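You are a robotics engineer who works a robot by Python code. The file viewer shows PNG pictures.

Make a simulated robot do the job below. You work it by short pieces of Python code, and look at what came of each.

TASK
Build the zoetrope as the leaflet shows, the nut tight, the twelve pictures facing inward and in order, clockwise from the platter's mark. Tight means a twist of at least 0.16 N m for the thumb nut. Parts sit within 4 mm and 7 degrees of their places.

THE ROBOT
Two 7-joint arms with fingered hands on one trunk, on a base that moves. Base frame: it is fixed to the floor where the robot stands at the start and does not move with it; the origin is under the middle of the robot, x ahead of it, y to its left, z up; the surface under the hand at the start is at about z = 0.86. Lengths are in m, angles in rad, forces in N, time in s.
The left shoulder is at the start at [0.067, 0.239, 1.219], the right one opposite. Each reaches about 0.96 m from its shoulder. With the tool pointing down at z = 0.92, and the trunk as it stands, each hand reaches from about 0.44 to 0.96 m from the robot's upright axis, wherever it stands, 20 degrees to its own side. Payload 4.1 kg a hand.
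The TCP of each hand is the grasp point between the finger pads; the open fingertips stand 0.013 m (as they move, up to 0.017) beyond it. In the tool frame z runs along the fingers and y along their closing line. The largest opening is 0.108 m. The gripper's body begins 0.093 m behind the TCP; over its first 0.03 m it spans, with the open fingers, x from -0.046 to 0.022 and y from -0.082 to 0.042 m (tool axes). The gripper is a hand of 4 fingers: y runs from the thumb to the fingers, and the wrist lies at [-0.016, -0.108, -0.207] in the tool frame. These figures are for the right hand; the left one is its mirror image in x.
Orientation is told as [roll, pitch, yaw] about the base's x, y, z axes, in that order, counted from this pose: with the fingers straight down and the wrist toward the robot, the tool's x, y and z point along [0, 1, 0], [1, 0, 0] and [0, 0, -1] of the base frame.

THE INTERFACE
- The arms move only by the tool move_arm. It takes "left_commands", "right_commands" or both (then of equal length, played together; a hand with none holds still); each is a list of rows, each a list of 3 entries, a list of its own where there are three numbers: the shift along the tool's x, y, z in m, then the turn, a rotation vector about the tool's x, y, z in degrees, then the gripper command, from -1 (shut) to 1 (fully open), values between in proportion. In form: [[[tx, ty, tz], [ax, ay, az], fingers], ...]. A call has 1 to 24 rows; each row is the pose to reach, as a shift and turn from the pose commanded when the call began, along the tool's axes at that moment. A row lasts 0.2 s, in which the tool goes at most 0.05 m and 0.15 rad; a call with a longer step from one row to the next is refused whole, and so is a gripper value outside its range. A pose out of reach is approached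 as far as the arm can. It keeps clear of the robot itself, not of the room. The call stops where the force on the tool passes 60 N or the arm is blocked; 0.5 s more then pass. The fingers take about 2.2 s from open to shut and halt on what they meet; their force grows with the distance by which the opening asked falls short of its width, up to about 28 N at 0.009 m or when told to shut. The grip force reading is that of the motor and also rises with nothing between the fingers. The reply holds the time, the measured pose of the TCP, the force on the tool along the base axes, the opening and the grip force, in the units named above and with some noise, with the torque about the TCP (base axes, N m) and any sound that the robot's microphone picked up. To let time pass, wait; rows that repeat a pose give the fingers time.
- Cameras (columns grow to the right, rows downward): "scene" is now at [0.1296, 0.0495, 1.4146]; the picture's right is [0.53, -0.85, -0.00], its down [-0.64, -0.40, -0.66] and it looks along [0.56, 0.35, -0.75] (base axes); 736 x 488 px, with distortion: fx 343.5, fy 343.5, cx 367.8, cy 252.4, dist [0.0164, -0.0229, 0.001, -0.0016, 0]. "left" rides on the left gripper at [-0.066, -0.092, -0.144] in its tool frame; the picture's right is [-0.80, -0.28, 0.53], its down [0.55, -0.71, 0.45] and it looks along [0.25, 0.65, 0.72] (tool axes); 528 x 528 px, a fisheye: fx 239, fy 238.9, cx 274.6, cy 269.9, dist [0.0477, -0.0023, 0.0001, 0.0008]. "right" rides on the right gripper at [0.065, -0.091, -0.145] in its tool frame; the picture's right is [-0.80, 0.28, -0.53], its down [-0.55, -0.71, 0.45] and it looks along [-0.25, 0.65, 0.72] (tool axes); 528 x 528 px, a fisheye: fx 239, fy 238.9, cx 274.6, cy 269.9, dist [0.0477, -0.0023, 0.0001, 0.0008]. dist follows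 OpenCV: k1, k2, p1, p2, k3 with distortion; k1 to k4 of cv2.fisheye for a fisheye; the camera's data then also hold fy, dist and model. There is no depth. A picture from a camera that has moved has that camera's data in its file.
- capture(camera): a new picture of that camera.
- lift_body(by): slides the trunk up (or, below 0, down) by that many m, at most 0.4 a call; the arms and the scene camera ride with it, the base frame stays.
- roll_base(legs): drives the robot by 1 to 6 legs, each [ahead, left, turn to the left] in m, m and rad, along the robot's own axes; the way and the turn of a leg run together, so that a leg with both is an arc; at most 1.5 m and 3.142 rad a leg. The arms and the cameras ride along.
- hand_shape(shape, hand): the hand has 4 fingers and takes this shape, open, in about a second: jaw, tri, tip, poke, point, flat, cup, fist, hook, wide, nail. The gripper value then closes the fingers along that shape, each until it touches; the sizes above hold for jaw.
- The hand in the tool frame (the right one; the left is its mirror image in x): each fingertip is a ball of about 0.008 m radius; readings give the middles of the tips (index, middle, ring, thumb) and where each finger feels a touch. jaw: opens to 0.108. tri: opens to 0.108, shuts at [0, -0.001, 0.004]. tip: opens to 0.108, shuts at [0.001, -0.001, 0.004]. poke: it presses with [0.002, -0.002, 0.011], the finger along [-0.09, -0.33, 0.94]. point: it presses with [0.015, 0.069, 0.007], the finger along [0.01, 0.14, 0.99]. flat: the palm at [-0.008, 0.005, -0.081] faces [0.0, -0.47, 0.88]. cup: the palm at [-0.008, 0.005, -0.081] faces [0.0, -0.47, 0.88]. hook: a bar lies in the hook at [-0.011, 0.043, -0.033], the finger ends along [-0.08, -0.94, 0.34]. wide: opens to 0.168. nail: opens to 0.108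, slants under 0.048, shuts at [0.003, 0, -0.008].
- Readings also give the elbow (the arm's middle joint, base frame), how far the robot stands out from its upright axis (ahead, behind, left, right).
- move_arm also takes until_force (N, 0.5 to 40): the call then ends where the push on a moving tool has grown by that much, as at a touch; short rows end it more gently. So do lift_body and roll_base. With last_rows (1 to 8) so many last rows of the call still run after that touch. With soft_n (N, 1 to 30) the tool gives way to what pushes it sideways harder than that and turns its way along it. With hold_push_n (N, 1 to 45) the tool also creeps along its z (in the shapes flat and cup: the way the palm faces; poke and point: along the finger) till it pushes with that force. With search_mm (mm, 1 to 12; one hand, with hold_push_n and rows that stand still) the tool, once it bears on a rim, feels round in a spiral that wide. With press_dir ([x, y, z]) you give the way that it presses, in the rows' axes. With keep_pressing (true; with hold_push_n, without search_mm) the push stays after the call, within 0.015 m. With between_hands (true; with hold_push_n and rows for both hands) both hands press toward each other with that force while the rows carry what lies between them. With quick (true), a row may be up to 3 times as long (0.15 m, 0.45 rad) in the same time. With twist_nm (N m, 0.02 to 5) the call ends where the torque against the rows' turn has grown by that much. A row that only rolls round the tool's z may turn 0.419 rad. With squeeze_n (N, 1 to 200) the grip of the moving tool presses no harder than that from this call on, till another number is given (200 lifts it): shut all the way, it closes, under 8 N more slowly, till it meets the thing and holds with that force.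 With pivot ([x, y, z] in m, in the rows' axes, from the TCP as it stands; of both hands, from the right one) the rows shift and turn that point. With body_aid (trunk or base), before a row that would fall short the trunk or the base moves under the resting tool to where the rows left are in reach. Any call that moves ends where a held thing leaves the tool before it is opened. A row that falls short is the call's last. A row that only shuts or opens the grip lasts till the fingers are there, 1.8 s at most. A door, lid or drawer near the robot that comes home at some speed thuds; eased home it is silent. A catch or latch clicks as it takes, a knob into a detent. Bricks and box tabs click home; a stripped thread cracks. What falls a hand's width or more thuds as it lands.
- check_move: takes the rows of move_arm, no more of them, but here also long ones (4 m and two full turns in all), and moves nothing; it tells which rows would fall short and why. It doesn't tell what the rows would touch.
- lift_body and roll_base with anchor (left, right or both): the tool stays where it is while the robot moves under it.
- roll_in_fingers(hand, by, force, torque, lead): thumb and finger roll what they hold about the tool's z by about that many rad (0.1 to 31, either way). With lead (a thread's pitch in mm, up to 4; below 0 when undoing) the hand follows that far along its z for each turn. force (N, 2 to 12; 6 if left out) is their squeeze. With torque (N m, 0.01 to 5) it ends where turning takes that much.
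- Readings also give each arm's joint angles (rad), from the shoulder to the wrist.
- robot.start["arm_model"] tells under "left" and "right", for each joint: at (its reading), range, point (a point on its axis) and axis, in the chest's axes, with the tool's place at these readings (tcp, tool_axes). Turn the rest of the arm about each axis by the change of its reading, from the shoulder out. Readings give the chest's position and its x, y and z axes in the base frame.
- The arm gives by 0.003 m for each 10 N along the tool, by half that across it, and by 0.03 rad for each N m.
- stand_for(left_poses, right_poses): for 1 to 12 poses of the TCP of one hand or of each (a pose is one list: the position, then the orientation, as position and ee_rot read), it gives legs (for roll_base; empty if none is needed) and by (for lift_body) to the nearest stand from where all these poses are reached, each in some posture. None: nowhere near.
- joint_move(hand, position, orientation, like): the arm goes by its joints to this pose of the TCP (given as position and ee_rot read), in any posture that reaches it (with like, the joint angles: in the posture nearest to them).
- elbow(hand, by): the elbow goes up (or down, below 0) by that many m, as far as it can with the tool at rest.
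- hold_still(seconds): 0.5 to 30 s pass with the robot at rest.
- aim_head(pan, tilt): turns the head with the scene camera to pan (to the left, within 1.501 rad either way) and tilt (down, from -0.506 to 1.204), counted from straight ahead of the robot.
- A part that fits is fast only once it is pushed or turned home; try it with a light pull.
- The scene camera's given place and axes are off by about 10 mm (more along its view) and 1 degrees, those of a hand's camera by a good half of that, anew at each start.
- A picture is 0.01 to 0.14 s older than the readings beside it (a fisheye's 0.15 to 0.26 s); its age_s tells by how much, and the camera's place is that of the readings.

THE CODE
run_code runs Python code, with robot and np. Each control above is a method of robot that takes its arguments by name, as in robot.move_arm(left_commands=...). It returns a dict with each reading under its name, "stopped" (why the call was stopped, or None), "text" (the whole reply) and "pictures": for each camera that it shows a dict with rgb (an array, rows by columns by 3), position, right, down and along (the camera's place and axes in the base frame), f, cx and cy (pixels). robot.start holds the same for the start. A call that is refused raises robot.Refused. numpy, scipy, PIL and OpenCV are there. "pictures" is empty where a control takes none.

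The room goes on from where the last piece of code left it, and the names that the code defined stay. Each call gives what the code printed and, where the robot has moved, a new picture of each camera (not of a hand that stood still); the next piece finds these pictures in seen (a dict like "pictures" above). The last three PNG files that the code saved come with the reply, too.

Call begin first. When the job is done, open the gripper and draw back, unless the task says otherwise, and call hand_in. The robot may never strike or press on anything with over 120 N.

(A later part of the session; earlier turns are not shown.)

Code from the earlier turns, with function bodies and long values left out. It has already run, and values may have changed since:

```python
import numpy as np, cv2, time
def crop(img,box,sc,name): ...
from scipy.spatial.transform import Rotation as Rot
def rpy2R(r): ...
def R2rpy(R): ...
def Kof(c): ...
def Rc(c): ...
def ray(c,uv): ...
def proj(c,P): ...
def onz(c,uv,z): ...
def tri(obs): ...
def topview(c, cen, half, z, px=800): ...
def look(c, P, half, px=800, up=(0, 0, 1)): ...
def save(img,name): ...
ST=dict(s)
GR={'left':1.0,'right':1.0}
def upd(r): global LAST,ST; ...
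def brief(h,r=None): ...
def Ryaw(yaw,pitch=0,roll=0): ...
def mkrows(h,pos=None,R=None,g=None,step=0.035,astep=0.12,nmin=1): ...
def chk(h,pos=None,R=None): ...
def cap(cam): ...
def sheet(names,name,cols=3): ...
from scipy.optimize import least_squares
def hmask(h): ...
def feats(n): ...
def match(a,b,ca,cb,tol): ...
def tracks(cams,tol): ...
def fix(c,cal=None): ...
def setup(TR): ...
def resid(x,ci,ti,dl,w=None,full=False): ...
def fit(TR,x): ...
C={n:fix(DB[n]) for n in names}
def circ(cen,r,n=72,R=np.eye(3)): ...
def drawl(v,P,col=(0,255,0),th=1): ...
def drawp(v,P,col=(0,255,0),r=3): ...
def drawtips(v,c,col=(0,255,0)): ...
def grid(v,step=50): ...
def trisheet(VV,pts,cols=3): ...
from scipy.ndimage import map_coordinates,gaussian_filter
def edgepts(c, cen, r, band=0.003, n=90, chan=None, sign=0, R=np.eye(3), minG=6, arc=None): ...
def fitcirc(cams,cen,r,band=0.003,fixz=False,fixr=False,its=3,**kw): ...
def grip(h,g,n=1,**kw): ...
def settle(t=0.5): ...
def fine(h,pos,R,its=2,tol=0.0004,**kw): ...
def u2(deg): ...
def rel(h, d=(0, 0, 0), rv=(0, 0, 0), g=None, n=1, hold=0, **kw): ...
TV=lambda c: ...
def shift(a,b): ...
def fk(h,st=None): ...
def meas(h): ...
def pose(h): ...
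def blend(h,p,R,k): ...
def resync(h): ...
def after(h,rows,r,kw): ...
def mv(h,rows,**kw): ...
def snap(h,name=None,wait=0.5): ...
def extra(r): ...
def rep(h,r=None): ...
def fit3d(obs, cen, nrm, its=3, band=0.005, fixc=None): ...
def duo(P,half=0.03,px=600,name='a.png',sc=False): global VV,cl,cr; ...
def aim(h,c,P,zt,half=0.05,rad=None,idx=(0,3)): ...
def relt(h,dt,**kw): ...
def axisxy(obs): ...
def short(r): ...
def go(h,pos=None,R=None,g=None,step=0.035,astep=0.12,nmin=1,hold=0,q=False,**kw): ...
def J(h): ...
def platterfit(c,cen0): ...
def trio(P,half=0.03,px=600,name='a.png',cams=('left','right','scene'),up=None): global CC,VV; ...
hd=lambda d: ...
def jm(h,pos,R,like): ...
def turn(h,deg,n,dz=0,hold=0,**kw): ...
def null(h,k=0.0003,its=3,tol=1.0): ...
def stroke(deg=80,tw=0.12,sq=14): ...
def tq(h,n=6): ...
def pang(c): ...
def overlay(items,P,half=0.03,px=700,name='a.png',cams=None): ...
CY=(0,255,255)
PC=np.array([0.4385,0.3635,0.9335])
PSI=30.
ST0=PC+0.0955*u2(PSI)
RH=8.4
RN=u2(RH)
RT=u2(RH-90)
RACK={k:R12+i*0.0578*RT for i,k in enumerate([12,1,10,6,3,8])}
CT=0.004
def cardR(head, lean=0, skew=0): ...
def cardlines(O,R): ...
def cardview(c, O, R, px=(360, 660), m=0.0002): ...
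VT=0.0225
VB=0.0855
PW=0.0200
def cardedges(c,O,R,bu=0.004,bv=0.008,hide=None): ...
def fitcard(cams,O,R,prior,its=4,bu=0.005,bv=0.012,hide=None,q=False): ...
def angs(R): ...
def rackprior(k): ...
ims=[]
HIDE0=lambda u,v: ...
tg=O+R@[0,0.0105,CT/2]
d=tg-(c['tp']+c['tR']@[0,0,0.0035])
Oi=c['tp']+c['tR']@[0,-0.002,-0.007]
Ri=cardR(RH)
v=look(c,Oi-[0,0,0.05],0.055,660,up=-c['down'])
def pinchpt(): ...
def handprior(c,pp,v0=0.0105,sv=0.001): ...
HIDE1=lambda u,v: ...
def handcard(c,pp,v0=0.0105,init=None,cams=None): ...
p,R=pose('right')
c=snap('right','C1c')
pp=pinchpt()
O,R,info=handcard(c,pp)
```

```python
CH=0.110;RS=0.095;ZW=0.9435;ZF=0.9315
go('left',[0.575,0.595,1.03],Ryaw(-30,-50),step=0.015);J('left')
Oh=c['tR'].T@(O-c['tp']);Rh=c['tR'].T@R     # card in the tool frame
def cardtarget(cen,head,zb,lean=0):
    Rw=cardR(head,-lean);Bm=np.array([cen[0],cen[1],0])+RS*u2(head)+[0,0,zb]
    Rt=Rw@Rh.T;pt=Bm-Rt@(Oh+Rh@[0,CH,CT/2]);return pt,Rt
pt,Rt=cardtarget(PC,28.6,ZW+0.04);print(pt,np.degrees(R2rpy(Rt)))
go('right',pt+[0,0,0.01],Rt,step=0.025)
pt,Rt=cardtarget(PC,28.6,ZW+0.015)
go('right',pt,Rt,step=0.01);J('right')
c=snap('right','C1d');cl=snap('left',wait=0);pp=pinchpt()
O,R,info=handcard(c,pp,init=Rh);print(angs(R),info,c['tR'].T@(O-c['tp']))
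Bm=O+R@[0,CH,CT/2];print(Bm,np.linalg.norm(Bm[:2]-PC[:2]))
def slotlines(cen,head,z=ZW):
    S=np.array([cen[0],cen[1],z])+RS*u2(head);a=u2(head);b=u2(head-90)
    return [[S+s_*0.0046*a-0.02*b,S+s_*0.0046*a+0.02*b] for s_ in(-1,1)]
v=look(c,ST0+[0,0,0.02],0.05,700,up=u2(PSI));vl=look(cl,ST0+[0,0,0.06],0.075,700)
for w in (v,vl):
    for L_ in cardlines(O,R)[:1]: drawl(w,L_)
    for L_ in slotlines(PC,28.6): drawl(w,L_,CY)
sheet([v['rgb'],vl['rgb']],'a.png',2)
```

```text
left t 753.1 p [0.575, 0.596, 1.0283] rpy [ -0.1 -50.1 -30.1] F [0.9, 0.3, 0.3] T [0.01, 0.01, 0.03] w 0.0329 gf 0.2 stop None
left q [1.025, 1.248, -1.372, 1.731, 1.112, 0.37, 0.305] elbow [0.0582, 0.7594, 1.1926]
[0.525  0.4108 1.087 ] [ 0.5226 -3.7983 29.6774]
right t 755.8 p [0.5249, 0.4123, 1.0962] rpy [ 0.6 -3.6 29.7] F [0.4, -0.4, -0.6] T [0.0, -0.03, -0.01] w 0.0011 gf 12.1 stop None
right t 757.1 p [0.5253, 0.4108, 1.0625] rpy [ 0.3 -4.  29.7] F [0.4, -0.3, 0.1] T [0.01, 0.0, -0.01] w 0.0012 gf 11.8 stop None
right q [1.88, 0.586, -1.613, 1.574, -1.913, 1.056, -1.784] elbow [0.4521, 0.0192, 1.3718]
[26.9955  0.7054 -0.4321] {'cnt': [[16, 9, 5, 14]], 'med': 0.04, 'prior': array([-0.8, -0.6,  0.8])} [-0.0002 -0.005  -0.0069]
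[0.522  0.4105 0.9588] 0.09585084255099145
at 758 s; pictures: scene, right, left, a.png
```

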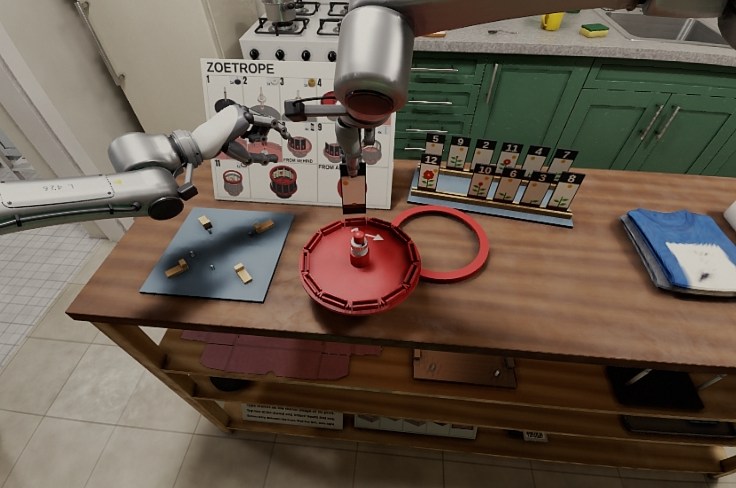

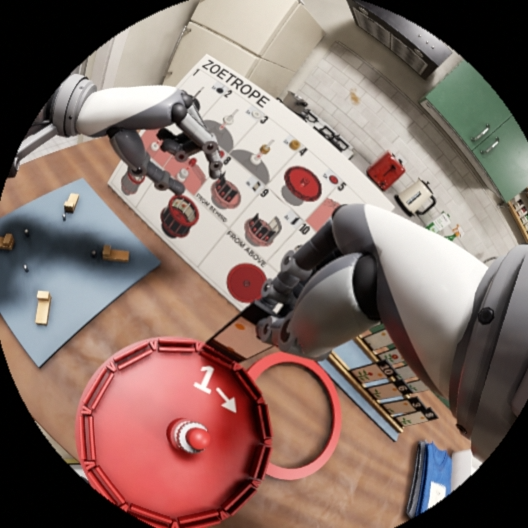

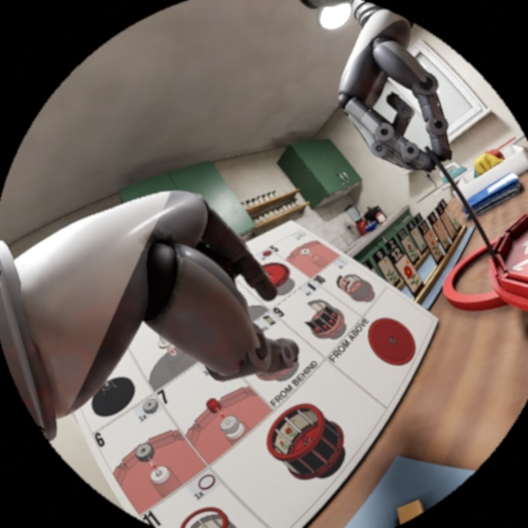

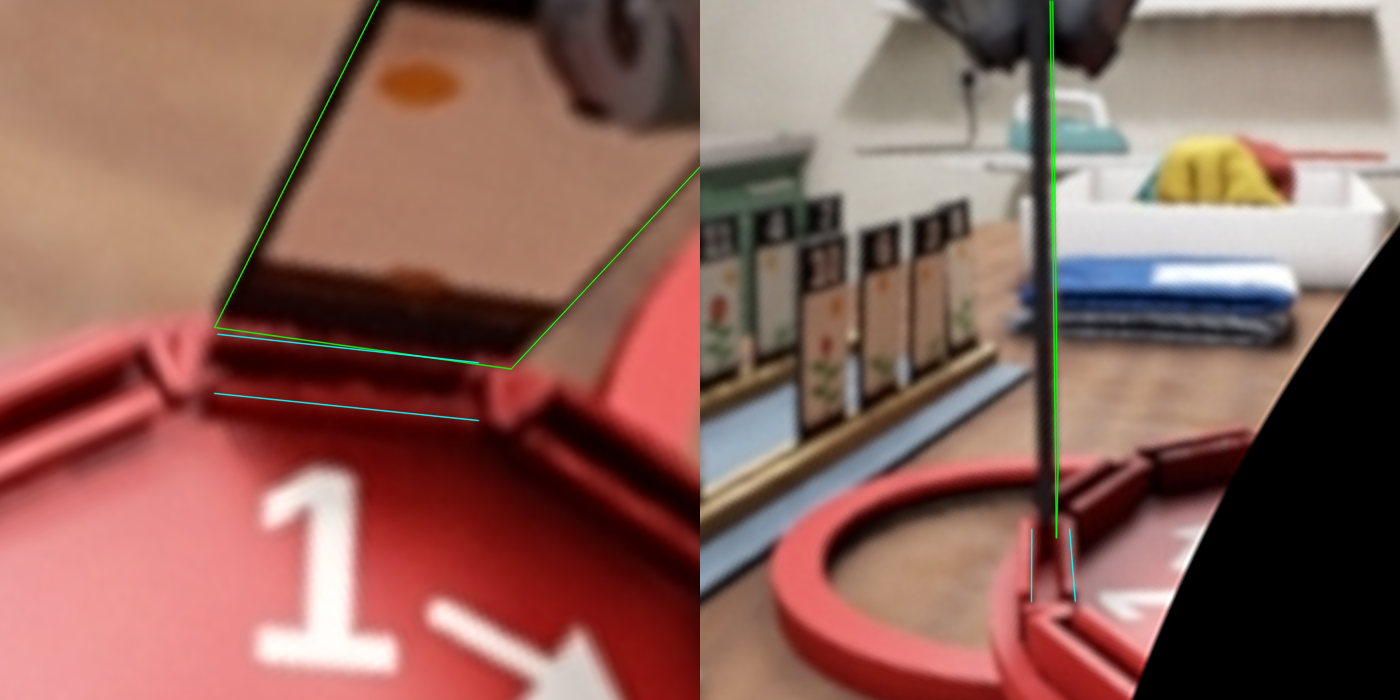

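```python
CH=0.108
def ridgefit(c,cen,ang,slots=range(12)):
    g=c['rgb'].astype(float)@[0.5,0.25,0.25];x=np.array([cen[0],cen[1],ang,RS-0.0046,RS+0.0046])
    for it in range(3):
        P=[];K=[]
        for k in slots:
            h=x[2]-30*k
            for j in(0,1):
                for u in np.linspace(-0.016,0.016,9):
                    ts=np.linspace(-0.003,0.003,31);Q=np.array([x[0],x[1],ZW])+(x[3+j]+ts)[:,None]*u2(h)+u*u2(h-90)
                    uv=proj(c,Q)
                    if uv.max()>524: continue
                    pr=map_coordinates(g,[uv[:,1],uv[:,0]],order=3,prefilter=False);i=pr.argmax()
                    if 3<i<27 and pr[i]-max(pr[0],pr[-1])>6: P.append(Q[i]);K.append((k,j))
        P=np.array(P);K=np.array(K)
        def f(y):
            h=np.radians(y[2]-30*K[:,0]);return ((P[:,0]-y[0])*np.cos(h)+(P[:,1]-y[1])*np.sin(h)-y[3+K[:,1]])*1000
        o=least_squares(f,x,loss='cauchy',f_scale=0.3,x_scale=[.001,.001,1,.001,.001]);x=o.x
    print('ridge',x,len(P),np.median(np.abs(o.fun)).round(2));return x
xr=ridgefit(C['Q2'],PC,28.6)
def rect(c,cen,head,z,half,px):
    g=np.linspace(half,-half,px);A,B=np.meshgrid(g,g,indexing='ij')
    P=np.array([cen[0],cen[1],z])+A[...,None]*u2(head)+B[...,None]*u2(head+90)
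    uv=proj(c,P.reshape(-1,3)).reshape(px,px,2).astype(np.float32)
    return cv2.remap(c['rgb'],uv[...,0],uv[...,1],cv2.INTER_CUBIC)
w=rect(C['Q2'],xr[:2],xr[2],ZW,0.11,1100)
for k in range(12):
    h=np.radians(30*k);a=np.array([-np.sin(h),-np.cos(h)]);b=np.array([np.cos(h),-np.sin(h)]);S=549.5+a*RS*5000
    cv2.polylines(w,[np.round(np.array([S+a*10+b*107.5,S+a*10-b*107.5,S-a*10-b*107.5,S-a*10+b*107.5])*16).astype(np.int32)],True,(0,255,0),1,cv2.LINE_AA,4)
save(w,'a.png')
```

```text
ridge [ 0.4384  0.3639 28.5274  0.0906  0.1011] 158 0.18
at 758 s; pictures: a.png
```

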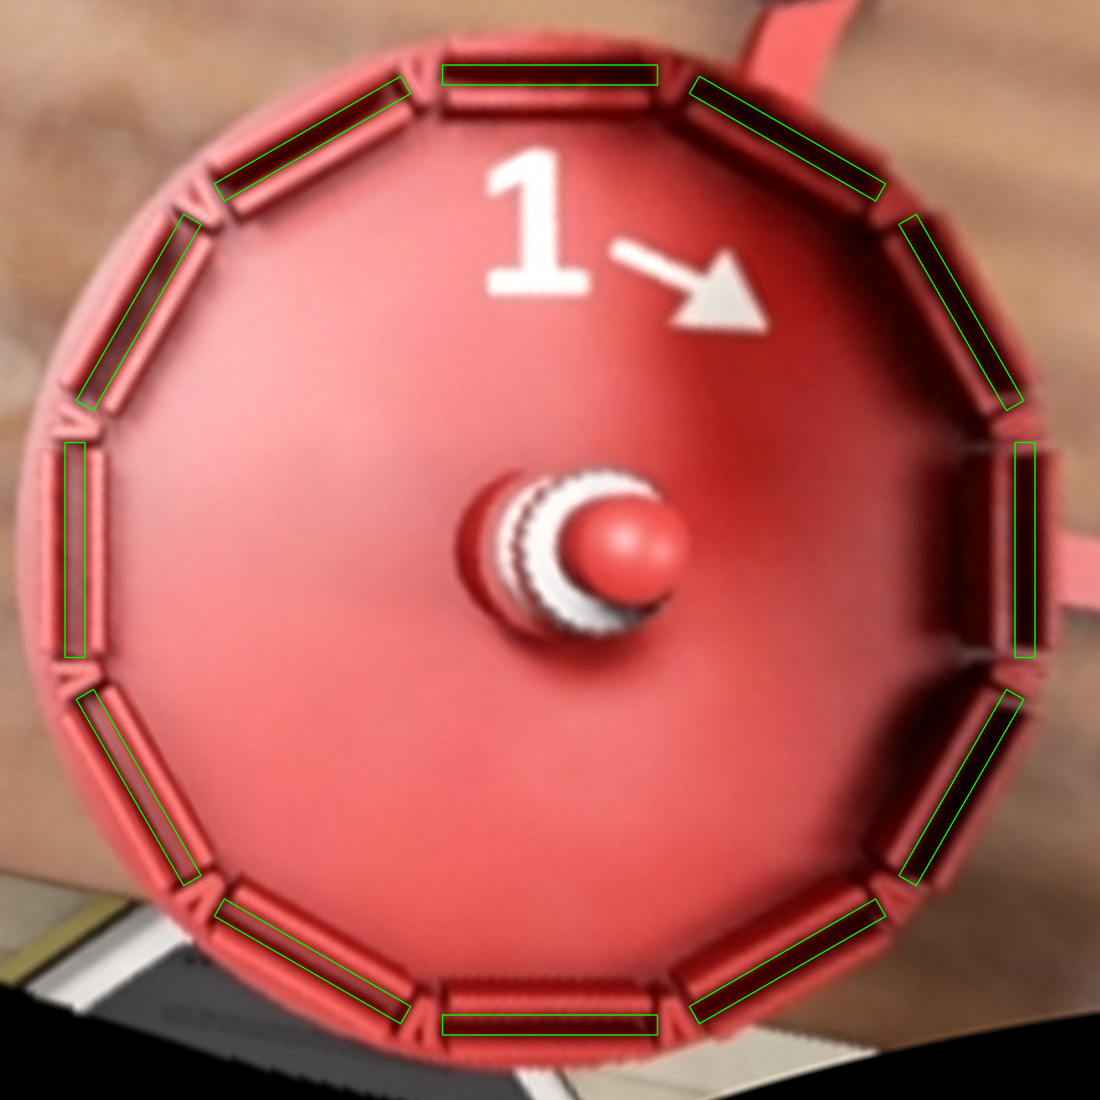

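```python
RS=0.0956
def hp(im):
    g=im.astype(np.float32)[...,1:].mean(2);return cv2.GaussianBlur(g,(0,0),1.5)-cv2.GaussianBlur(g,(0,0),14)
REFC=xr[:2].copy();REFA=xr[2]
TM=hp(rect(C['Q2'],REFC,REFA,ZF,0.09,450))   # 0.4 mm a pixel
MM=np.zeros((450,450),np.uint8);MM[18:110,185:260]=1;MM[55:130,245:345]=1
yy,xx=np.mgrid[:450,:450];MM[np.hypot(yy-224.5,xx-224.5)>205]=0
TN=hp(rect(C['Q2'],REFC,30,0.9835,0.03,300));MN=np.zeros((300,300),np.uint8);cv2.circle(MN,(149,149),85,1,-1)
def ncc(T,M,I):
    a=T[M>0];b=I[M>0];a=a-a.mean();b=b-b.mean();return float(a@b/np.sqrt((a@a)*(b@b)+1e-9))
from scipy.optimize import minimize
def plat(c,ang0,cen0=None,span=8):
    cen=np.array(REFC if cen0 is None else cen0,float)
    # centre from the nut's rim
    x=np.array([cen[0],cen[1]]);I=hp(rect(c,cen,30,0.9835,0.03,300))
    def sh(I,d,th=0,n=300):
        A=cv2.getRotationMatrix2D(((n-1)/2,(n-1)/2),th,1);A[:,2]+=d
        return cv2.warpAffine(I,A,(n,n),flags=cv2.INTER_LINEAR|cv2.WARP_INVERSE_MAP)
    b=max(((ncc(TN,MN,sh(I,[i,j])),i,j) for i in range(-20,21,4) for j in range(-20,21,4)))
    o=minimize(lambda d:-ncc(TN,MN,sh(I,d)),b[1:],method='Nelder-Mead',options=dict(initial_simplex=np.array(b[1:])+np.array([[0,0],[2,0],[0,2.]]),xatol=0.05))
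    cn=cen+(-o.x[1]*u2(30)-o.x[0]*u2(120))[:2]*0.06/299;qn=-o.fun
    I=hp(rect(c,cn,ang0,ZF,0.09,450))
    b=max((ncc(TM,MM,sh(I,[0,0],t,450)),t) for t in np.arange(-span,span+.1,1))
    o1=minimize(lambda t:-ncc(TM,MM,sh(I,[0,0],t[0],450)),[b[1]],method='Nelder-Mead',options=dict(initial_simplex=[[b[1]],[b[1]+.5]],xatol=0.01))
    o2=minimize(lambda t:-ncc(TM,MM,sh(I,t[1:],t[0],450)),[o1.x[0],0,0],method='Nelder-Mead',options=dict(initial_simplex=np.array([o1.x[0],0,0])+np.vstack([np.zeros(3),np.diag([.5,1,1])]),xatol=0.02))
    cm=cn+(-o2.x[2]*u2(ang0)-o2.x[1]*u2(ang0+90))[:2]*0.18/449
    return dict(cn=cn,an=ang0+o1.x[0],cm=cm,am=ang0+o2.x[0],q=np.round([qn,-o1.fun,-o2.fun],2))
print(plat(C['Q2'],25));print(plat(c,28));ridgefit(c,REFC,28.5,range(1,12))
print(plat(C['Q1'],-116));ridgefit(C['Q1'],REFC,-116.6,range(0,7))
```

```text
{'cn': array([0.4384, 0.3639]), 'an': np.float64(28.53125), 'cm': array([0.4385, 0.3639]), 'am': np.float64(28.527225612242766), 'q': array([1., 1., 1.])}
{'cn': array([0.4394, 0.364 ]), 'an': np.float64(28.484375), 'cm': array([0.4392, 0.3638]), 'am': np.float64(28.573000088874807), 'q': array([0.98, 0.98, 0.99])}
ridge [ 0.4393  0.364  28.4567  0.0904  0.1006] 135 0.15
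{'cn': array([0.4382, 0.3653]), 'an': np.float64(-115.3984375), 'cm': array([0.438 , 0.3655]), 'am': np.float64(-115.15121531696994), 'q': array([0.7 , 0.95, 0.95])}
ridge [   0.4386    0.3651 -115.3266    0.0904    0.1009] 103 0.03
at 758 s; pictures: none, as the robot has not moved
```

```python
A1=28.5
def snapz(h='right',name=None):
    c=snap(h,name);dz=0.6*(pose(h)[0][2]-c['tp'][2])
    c=dict(c);c['position']=c['position']+[0,0,dz];c['tp']=c['tp']+[0,0,dz];c.pop('raw');return c
def measure(k,span=8):
    global Rh,Oh,A1
    c=snapz();pp=pinchpt();O,R,info=handcard(c,pp,init=Rh)
    Oh=c['tR'].T@(O-c['tp']);Rh=c['tR'].T@R
    pl=plat(c,A1,span=span);A1=0.5*(pl['an']+pl['am']);cen=0.5*(pl['cn']+pl['cm']);h=A1-30*(k-1)
    B=O+R@[0,CH,CT/2];S=np.array([*cen,0])+RS*u2(h);e=B-S
    print('card',k,'slot head %.1f'%h,'err rad %.1f tan %.1f gap %.1f'%(e@u2(h)*1000,e@u2(h+90)*1000,(B[2]-ZW)*1000),'ang',(angs(R)-[h,0,0]).round(1),info,'q',pl['q'],'dc',((pl['cn']-pl['cm'])*1000).round(1),'cen',cen)
    return dict(c=c,O=O,R=R,B=B,S=S,h=h,cen=cen,info=info,pl=pl,e=e)
def correct(m,gap,lean=0,n=3):
    dR=cardR(m['h'],-lean)@m['R'].T;tp=m['c']['tp'];Bd=m['S']+[0,0,ZW+gap]
    rel('right',Bd+dR@(tp-m['B'])-tp,np.degrees(Rot.from_matrix(dR).as_rotvec()),n=n)
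def show(m,side=True,name='a.png'):
    v=look(m['c'],m['S']+[0,0,ZW+0.015],0.045,500,up=u2(PSI));out=[v]
    if side: out.append(look(snap('left',wait=0),m['S']+[0,0,ZW+0.05],0.07,500))
    drawl(v,cardlines(m['O'],m['R'])[0])
    for L_ in slotlines(m['cen'],m['h']): drawl(v,L_,CY)
    sheet([w['rgb'] for w in out],name,len(out))
m=measure(1);correct(m,0.004);m=measure(1);show(m,name='b.png')
if abs(m['e'][:2]).max()<0.0015:
    r=rel('right',[0,0,-0.019],n=12,until_force=3);rep('right')
    m=measure(1);show(m)
```

```text
card 1 slot head 28.6 err rad -1.1 tan 1.4 gap 17.2 ang [-1.7  1.1 -0.5] {'cnt': [[16, 9, 5, 14]], 'med': 0.05, 'prior': array([-0.8, -0.5,  0.7])} q [0.98 0.98 0.99] dc [0.2 0.2] cen [0.4392 0.3638]
card 1 slot head 28.5 err rad -1.6 tan 0.4 gap 4.0 ang [ 0.8  0.2 -0.3] {'cnt': [[16, 9, 5, 14]], 'med': 0.05, 'prior': array([-0.4, -1.1,  1.3])} q [0.95 0.99 0.99] dc [-0.   0.1] cen [0.4387 0.3635]
at 760 s; pictures: scene, right, b.png
```

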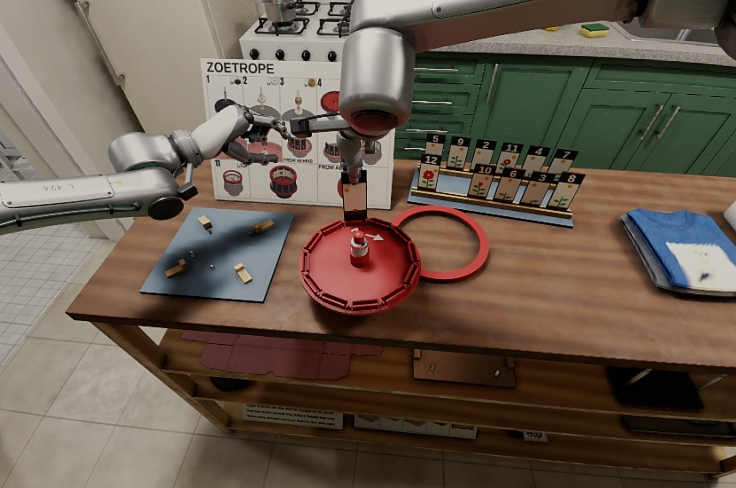

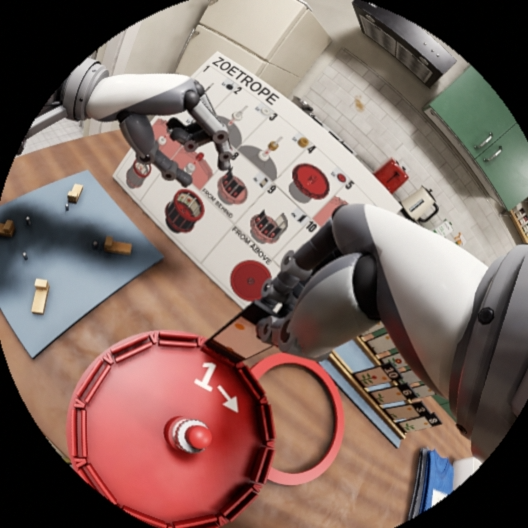

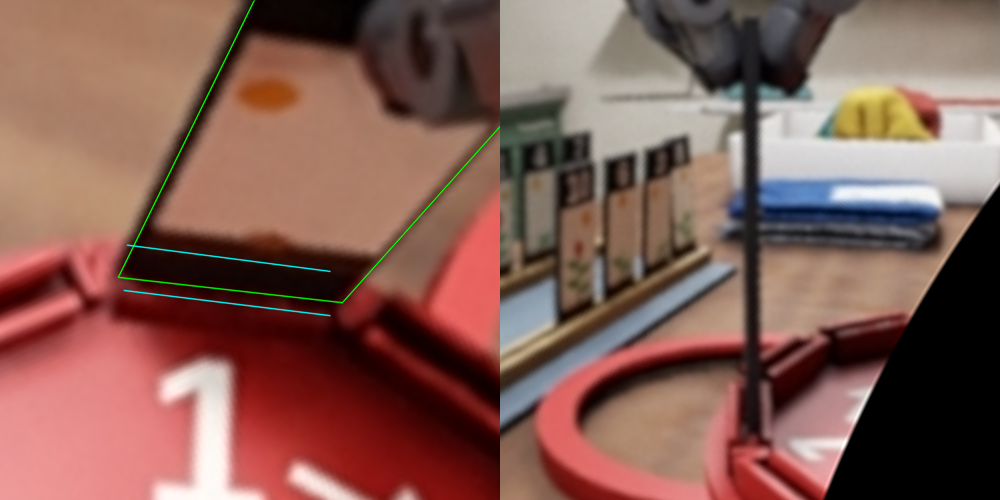

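```python
def sidez(m,half=0.02,px=500,dz=0.003): return look(snap('left',wait=0),m['S']+0.02*u2(m['h']+90)+[0,0,ZW+dz],half,px)['rgb']
i1=sidez(m)
rel('right',0.0007*u2(m['h']));m=measure(1);i2=sidez(m)
r=rel('right',[0,0,-0.019],n=12,until_force=3);rep('right')
m=measure(1);i3=sidez(m)
sheet([i1,i2,i3],'a.png',3)
```

```text
card 1 slot head 28.7 err rad -3.5 tan -1.0 gap 3.4 ang [1.3 1.7 0.2] {'cnt': [[16, 9, 5, 14]], 'med': 0.05, 'prior': array([-0.5, -0.6,  0.8])} q [0.95 0.98 0.98] dc [0.3 0.1] cen [0.4378 0.3647]
right t 762.8 p [0.5244, 0.4105, 1.0417] rpy [-0.1 -4.8 31.5] F [0.0, 0.4, 2.1] T [-0.01, -0.02, 0.01] w 0.0021 gf 12.5 stop stopped in row 7 (right hand): the force on the tool changed by as much as was asked; the commanded pose now lies on the row's line, as far along as the tool got
   right_touch : [[0.0101, -0.0009, 0.0052], [-0.0097, -0.0017, 0.0029], None, [0.0, -0.0062, 0.003]]
   stopped in row 7 (right hand) : the force on the tool changed by as much as was asked; the commanded pose now lies on the row's line, as far along as the tool got
   tips [[0.0101, 0.0037, 0.0043], [-0.0102, 0.0028, 0.0038], [-0.0262, -0.0037, -0.0706], [0.0009, -0.012, 0.0021]]
card 1 slot head 27.7 err rad -0.5 tan -2.2 gap -2.8 ang [ 0.7 -0.   1.6] {'cnt': [[16, 9, 5, 14]], 'med': 0.05, 'prior': array([-0.4,  0.2, -0.3])} q [0.96 0.91 0.98] dc [ 1. -0.] cen [0.4377 0.3629]
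at 763 s; pictures: scene, right, a.png
```

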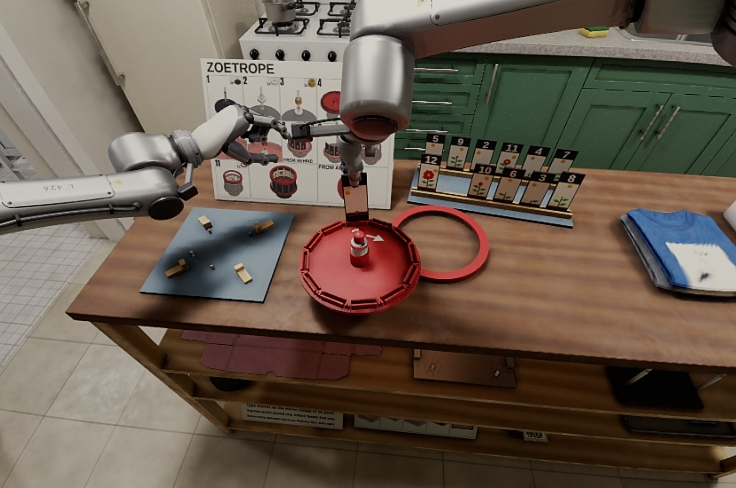

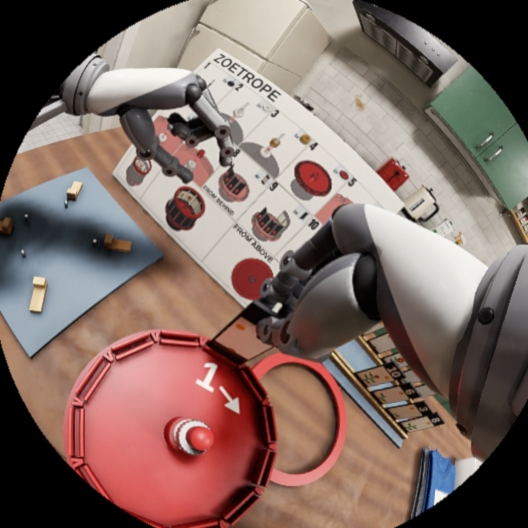

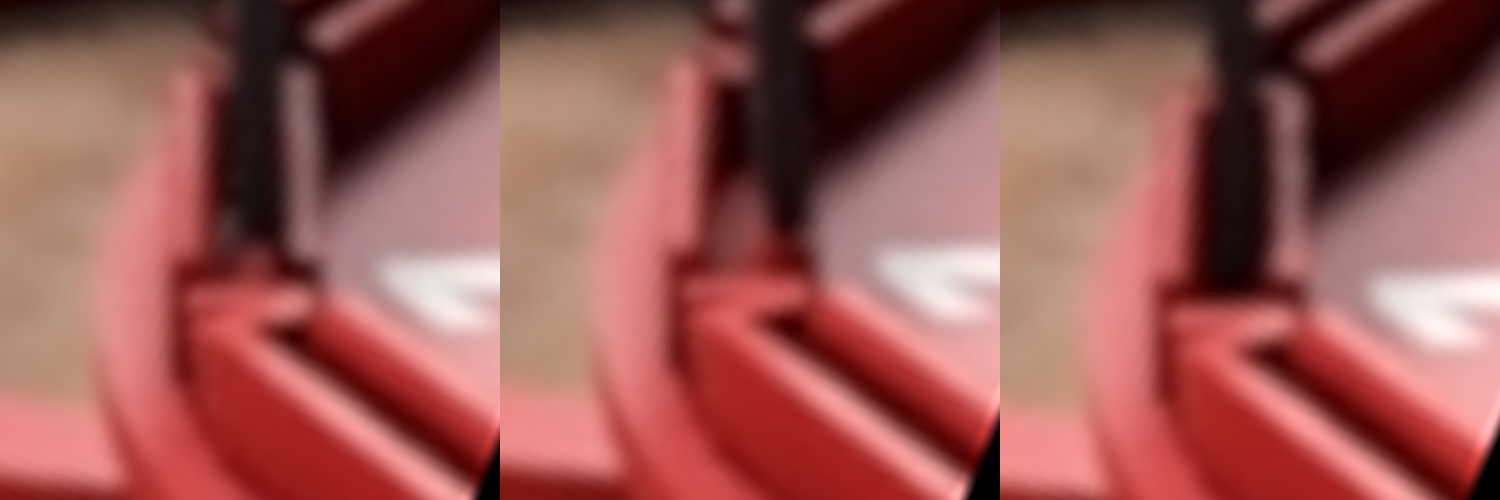

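```python
import inspect
m=measure(1);show(m)
```

```text
card 1 slot head 27.7 err rad -0.5 tan -2.3 gap -2.8 ang [ 0.7 -0.   1.6] {'cnt': [[16, 9, 5, 14]], 'med': 0.05, 'prior': array([-0.4,  0.2, -0.3])} q [0.95 0.91 0.98] dc [ 1. -0.] cen [0.4376 0.3629]
at 764 s; pictures: scene, a.png
```

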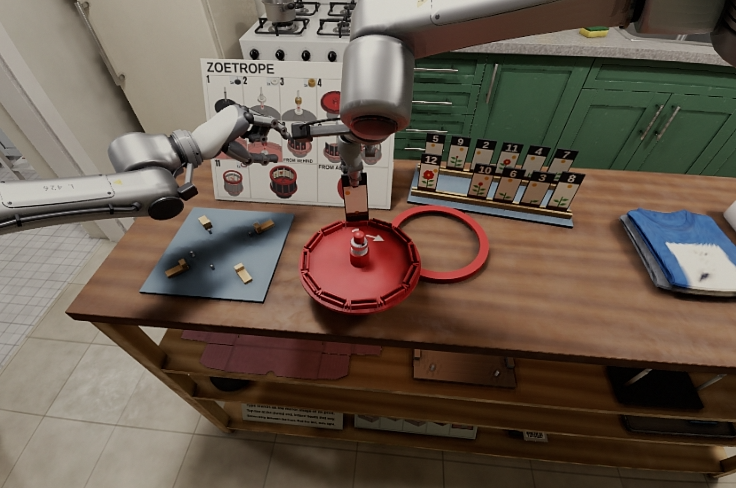

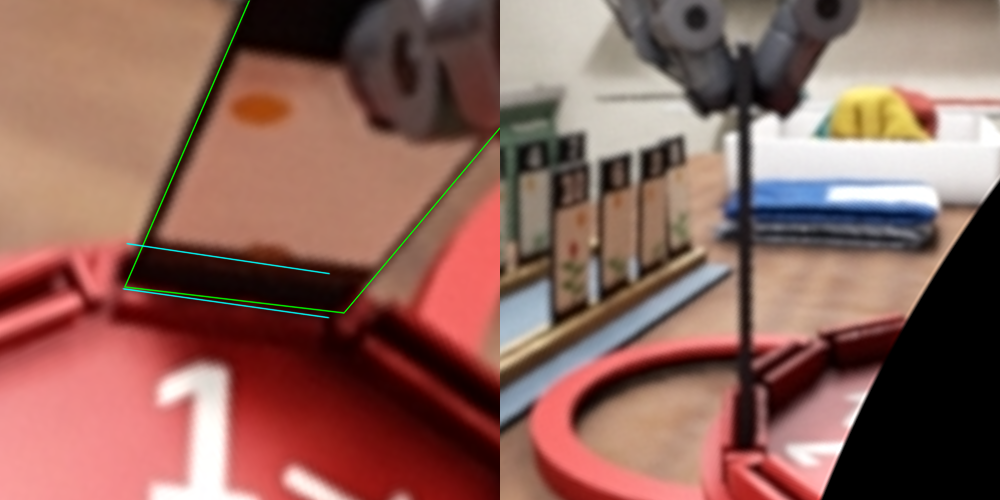

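```python
h=m['h']
# tangential + skew only
dR=Rot.from_rotvec(u2(h)*np.radians(1.6)).as_matrix()
print(angs(dR@m['R'])-[h,0,0])
tp=m['c']['tp'];Bd=m['B']+0.0022*u2(h+90)+[0,0,0.001]
rel('right',Bd+dR@(tp-m['B'])-tp,np.degrees(Rot.from_matrix(dR).as_rotvec()),n=3);brief('right')
m=measure(1);show(m)
```

```text
[ 0.7069 -0.051  -0.0121]
right t 765.0 p [0.5266, 0.4095, 1.0437] rpy [ 1.5 -4.9 31.3] F [-0.3, 0.1, -0.1] T [0.02, 0.01, 0.02] w 0.0016 gf 12.4 stop None
card 1 slot head 27.9 err rad -0.9 tan 0.8 gap -1.6 ang [ 0.3  0.3 -1.2] {'cnt': [[16, 9, 5, 14]], 'med': 0.05, 'prior': array([-0.2, -0. , -0. ])} q [0.95 0.96 0.99] dc [0.6 0. ] cen [0.4372 0.3638]
at 765 s; pictures: scene, a.png
```

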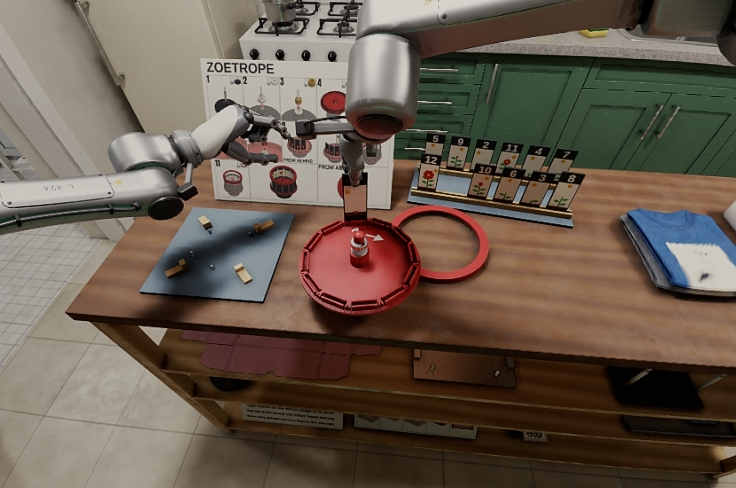

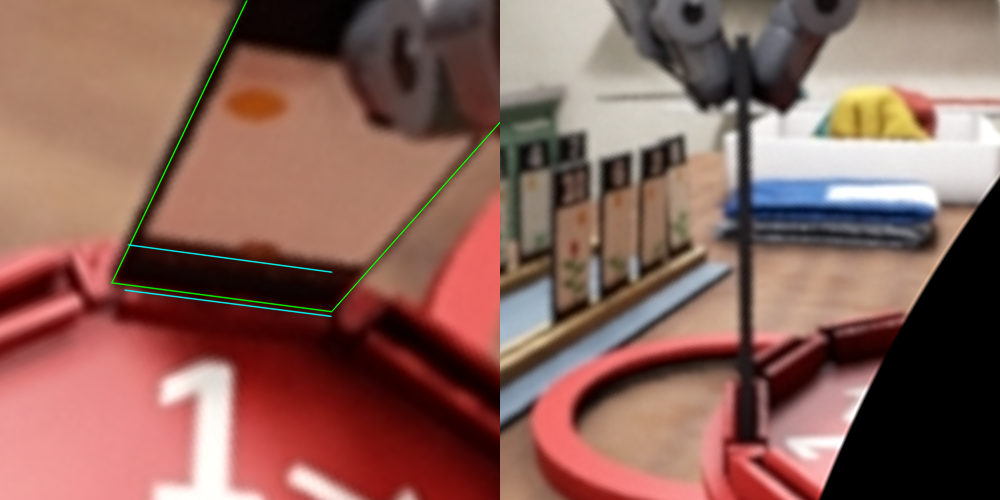

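```python
r=rel('right',[0,0,-0.0115],n=8,until_force=3);brief('right');print(r['text'][:600])
m=measure(1);show(m)
```

```text
right t 767.6 p [0.5247, 0.4099, 1.0329] rpy [ 1.5 -4.9 31.3] F [0.1, 0.3, 1.8] T [-0.02, 0.01, -0.02] w 0.0015 gf 12.1 stop None
time: 767.6
left_position: [0.5749, 0.5948, 1.029]
left_ee_rot: [0.0, -0.875, -0.527]
left_contact_force: [0.5, -0.5, 0.9]
left_torque: [0.04, 0.02, 0.02]
left_gripper_width: 0.0329
left_gripper_force: 0.0
left_shape: tip
left_fingertips: [[0.0, 0.026, 0.0038], [0.0096, -0.0049, -0.052], [0.0272, -0.0069, -0.0603], [0.0022, -0.0254, 0.0041]]
left_joint angles: [1.025, 1.244, -1.37, 1.73, 1.11, 0.368, 0.305]
left_elbow: [0.059, 0.7577, 1.1952]
right_position: [0.5247, 0.4099, 1.0329]
right_ee_rot: [0.026, -0.086, 0.547]
right_contact_force: [0.1, 0.3, 1.8]
right_torque: [-0.02, 0.01, -0.02]
rig
card 1 slot head 27.6 err rad -0.0 tan 0.2 gap -12.5 ang [ 0.8  0.  -0.4] {'cnt': [[16, 9, 5, 14]], 'med': 0.07, 'prior': array([-0.4, -0.8,  1. ])} q [0.95 0.92 0.98] dc [ 1.  -0.2] cen [0.436  0.3631]
at 768 s; pictures: scene, right, a.png
```

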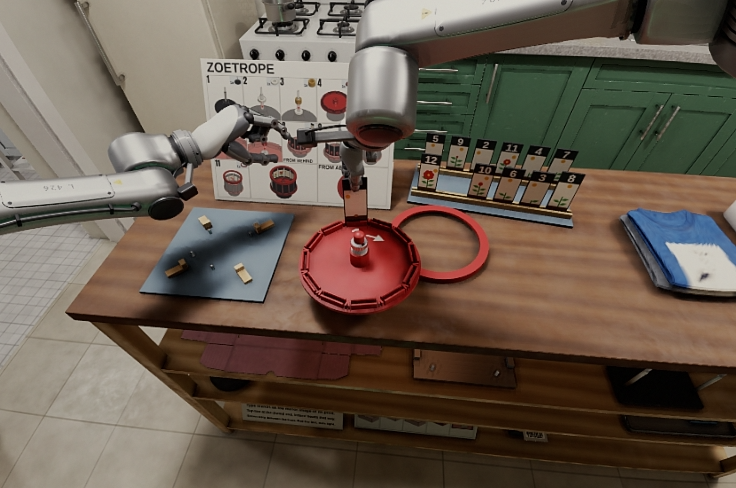

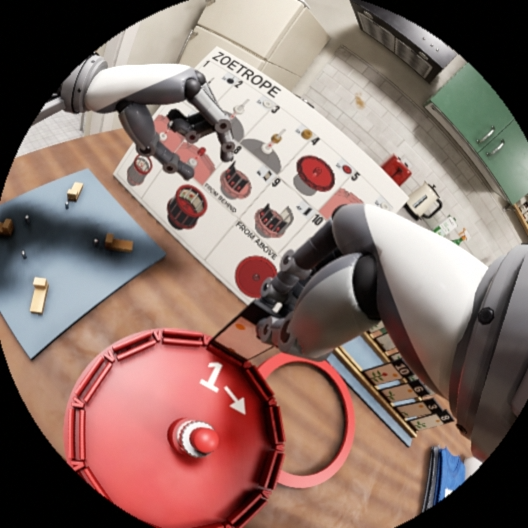

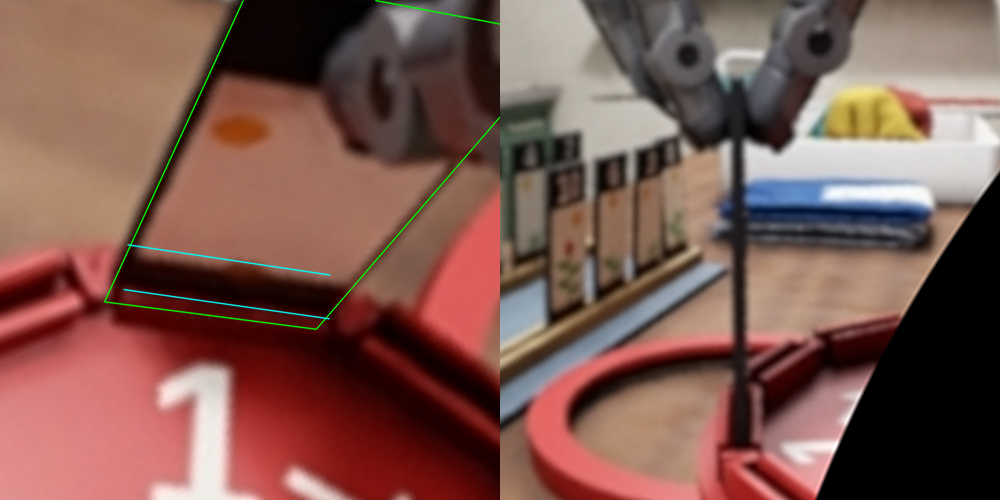

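```python
r=rel('right',[0,0,-0.002],n=4,until_force=3);brief('right');print(r.get('sound'),[k for k in r if 'sound' in k or 'hear' in k])
r=settle(0.5);brief('right')
m=measure(1);show(m)
```

```text
right t 769.6 p [0.5248, 0.4102, 1.0329] rpy [ 1.5 -4.8 31.2] F [-0.8, 0.0, 1.4] T [-0.03, -0.02, -0.04] w 0.0018 gf 12.4 stop stopped in row 4 (right hand): the force on the tool changed by as much as was asked; the commanded pose now lies on the row's line, as far along as the tool got
None []
right t 770.2 p [0.5248, 0.4102, 1.0329] rpy [ 1.5 -4.9 31.2] F [-1.1, -0.4, 1.4] T [-0.03, 0.01, -0.02] w 0.0018 gf 12.4 stop None
card 1 slot head 27.8 err rad -0.1 tan 0.4 gap -11.8 ang [ 0.7  0.1 -0.3] {'cnt': [[16, 9, 5, 14]], 'med': 0.05, 'prior': array([-0.4, -0.8,  1. ])} q [0.96 0.94 0.99] dc [ 0.7 -0.1] cen [0.4363 0.3629]
at 771 s; pictures: scene, a.png
```

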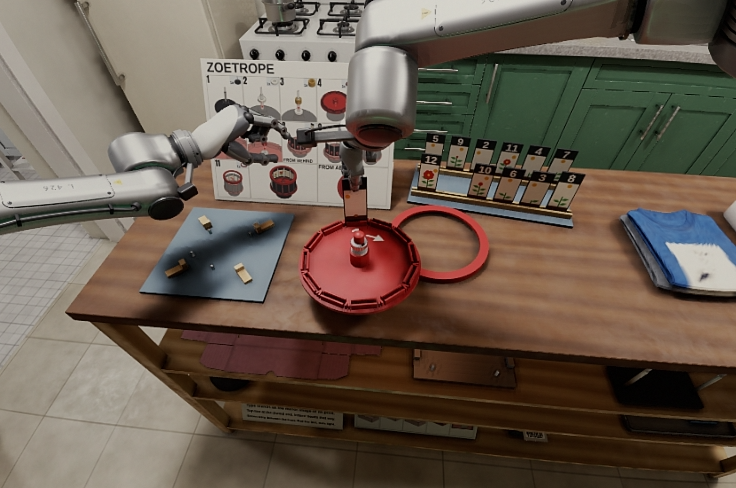

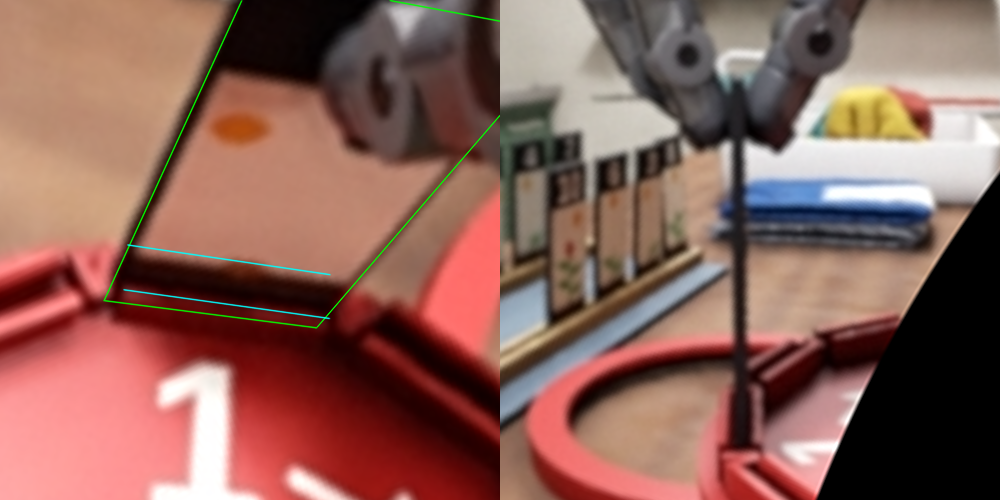

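```python
def swing(m,deg,n=14,dz=0.001):
    global A1
    p0,Ra=pose('right');A=p0+np.array([*m['cen'],0])-m['c']['tp'];rows=[]
    for i in range(n):
        s=(i+1)/n;s=0.5*s+0.5*(0.5-0.5*np.cos(np.pi*s));th=deg*s
        Rz=Rot.from_rotvec([0,0,np.radians(th)]).as_matrix();p=A+Rz@(p0-A);p[2]=p0[2]+dz*min(1,(i+1)/2)
        rows.append([(Ra.T@(p-p0)).tolist(),(Ra.T@[0,0,th]).tolist(),float(GR['right'])])
    r=mv('right',rows);brief('right');A1+=deg
    if r['stopped'] or short(r): raise RuntimeError(str(r['stopped'])+str(short(r)))
chk('right',pose('right')[0]+[-0.035,0.035,0],Ryaw(63,-4))
swing(m,60-A1)
m=measure(1);show(m)
```

```text
every row is in reach
right fingertips at the last pose, as now bent (base frame): [[0.483, 0.453, 1.029], [0.501, 0.443, 1.029], [0.51, 0.425, 1.103], [0.485, 0.436, 1.03]]
right t 774.0 p [0.4868, 0.4515, 1.0337] rpy [ 1.5 -5.1 63.3] F [0.4, 0.5, 0.4] T [0.03, 0.01, -0.02] w 0.0016 gf 12.2 stop None
card 1 slot head 60.3 err rad -0.6 tan 0.8 gap -11.3 ang [0.7 0.3 0.1] {'cnt': [[16, 9, 5, 14]], 'med': 0.06, 'prior': array([-0.3, -1. ,  1.5])} q [0.67 0.89 0.97] dc [0.7 0.7] cen [0.4383 0.3626]
at 775 s; pictures: scene, right, a.png
```

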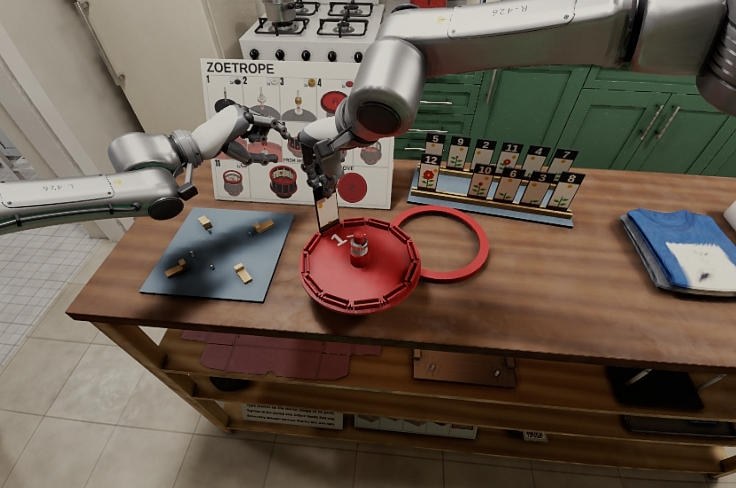

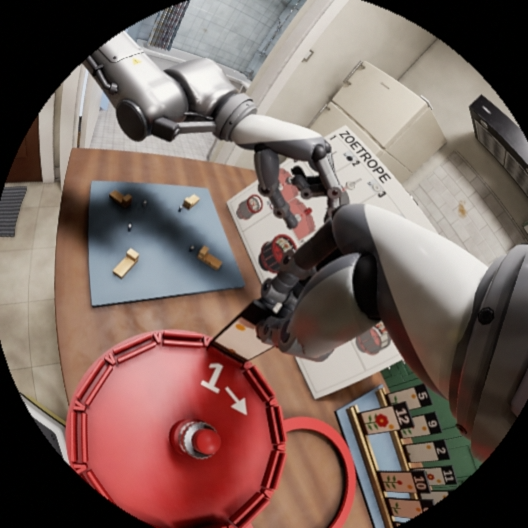

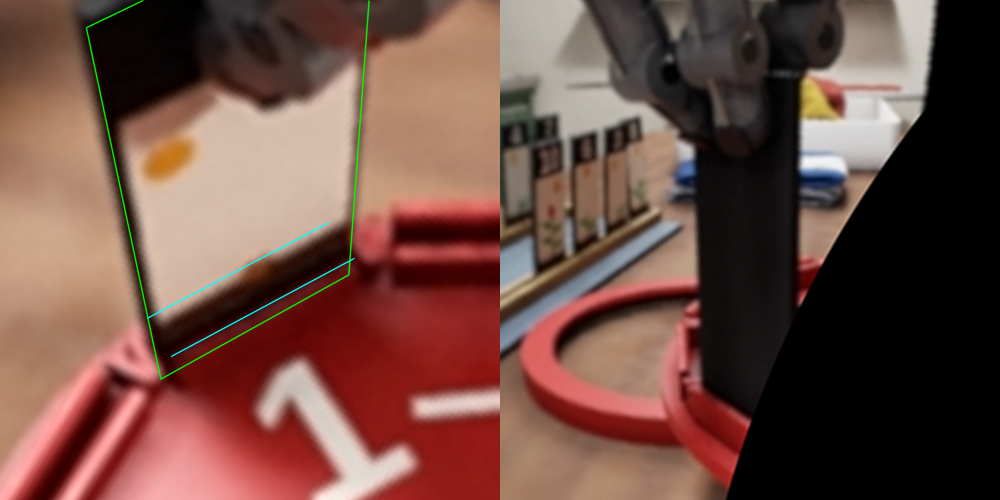

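```python
def release(lift=0.06):
    rel('right',[0,0,-0.001],n=1)
    for g in(-0.85,-0.7): grip('right',g,1)
    grip('right',-0.45,1)
    rel('right',[0,0,0.025],n=2);rel('right',[0,0,lift-0.025],n=1);brief('right')
release()
c=snapz();print(plat(c,A1))
v=look(c,m['S']+[0,0,ZW+0.04],0.08,500,up=u2(60));v2=look(snap('left',wait=0),m['S']+[0,0,ZW+0.05],0.08,500)
O,R,info=fitcard([c],m['O'],m['R'],lambda O,R:np.array([(O[2]-1.0395)/0.0005,angs(R)[2]/0.5]),hide=HIDE0)
print(O,angs(R),info)
drawl(v,cardlines(O,R)[0]);sheet([v['rgb'],v2['rgb']],'a.png',2)
```

```text
right t 779.6 p [0.4863, 0.4483, 1.0912] rpy [ 1.5 -5.1 63.3] F [-0.2, -0.5, 0.1] T [0.0, 0.03, 0.02] w 0.0313 gf 0.0 stop None
{'cn': array([0.4376, 0.3627]), 'an': np.float64(60.41823325625843), 'cm': array([0.437 , 0.3623]), 'am': np.float64(60.265163269167154), 'q': array([0.76, 0.93, 0.97])}
[0.4858 0.4493 1.0395] [59.7122  2.9865  0.1902] {'cnt': [[16, 9, 10, 14]], 'med': 0.08, 'prior': array([0. , 0.4])}
at 780 s; pictures: scene, right, a.png
```

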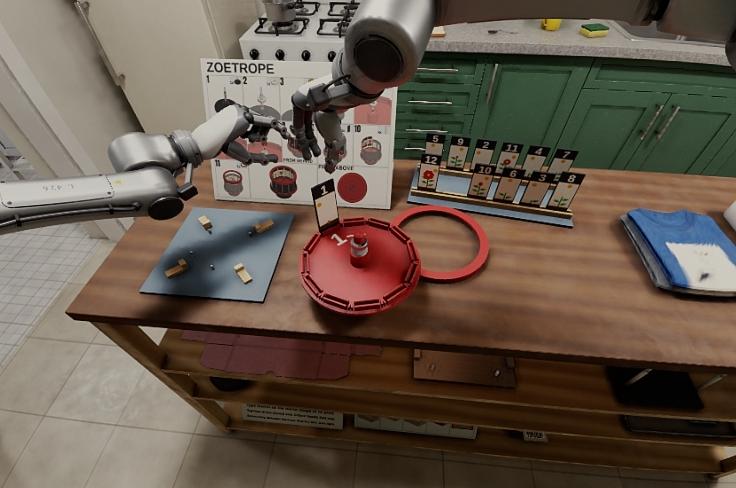

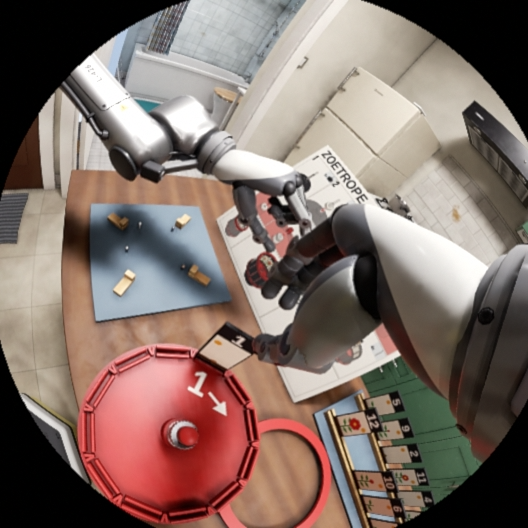

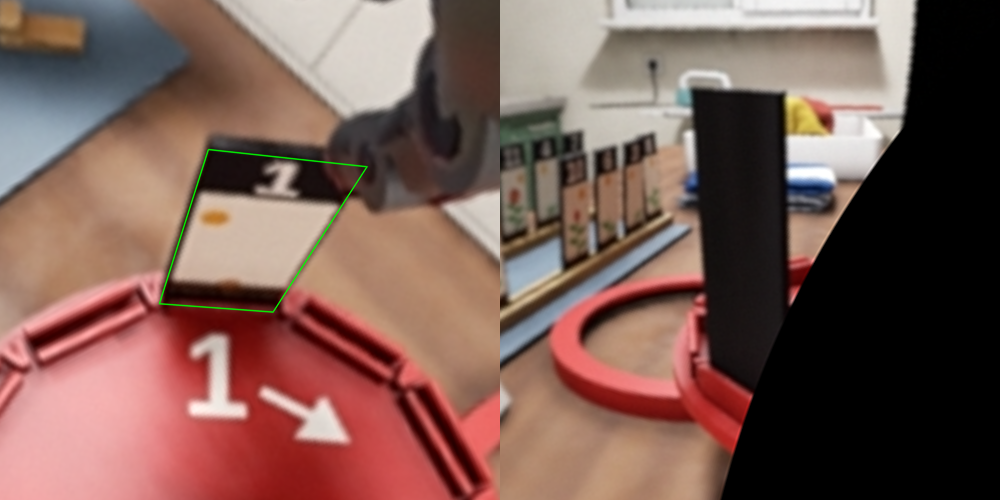

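```python
rel('right',[0,0,-0.04],n=2);rel('right',-0.002*u2(60)+[0,0,-0.020],n=3,until_force=3);brief('right')
grip('right',-1,3,squeeze_n=8);brief('right');print(pinchpt(),ST['right_fingertips'])
m=measure(1);show(m)
```

```text
right t 782.1 p [0.487, 0.4484, 1.0322] rpy [ 1.5 -5.  63.3] F [0.1, -0.6, 0.2] T [-0.01, -0.03, 0.03] w 0.0313 gf 0.1 stop None
right t 784.6 p [0.4869, 0.4483, 1.0325] rpy [ 1.5 -5.  63.3] F [-0.8, -1.0, -0.1] T [-0.01, -0.01, 0.01] w 0.0002 gf 7.7 stop None
[ 0.0003 -0.0031  0.0036] [[0.0101, 0.005, 0.0037], [-0.0104, 0.0041, 0.0042], [-0.0269, -0.0057, -0.0688], [0.0008, -0.0107, 0.0032]]
card 1 slot head 60.3 err rad -0.3 tan 0.7 gap -11.6 ang [-0.4 -0.7  0. ] {'cnt': [[16, 9, 5, 14]], 'med': 0.09, 'prior': array([-0. ,  1.6, -1.1])} q [0.66 0.86 0.97] dc [0.9 0.8] cen [0.4387 0.3642]
at 785 s; pictures: scene, right, a.png
```

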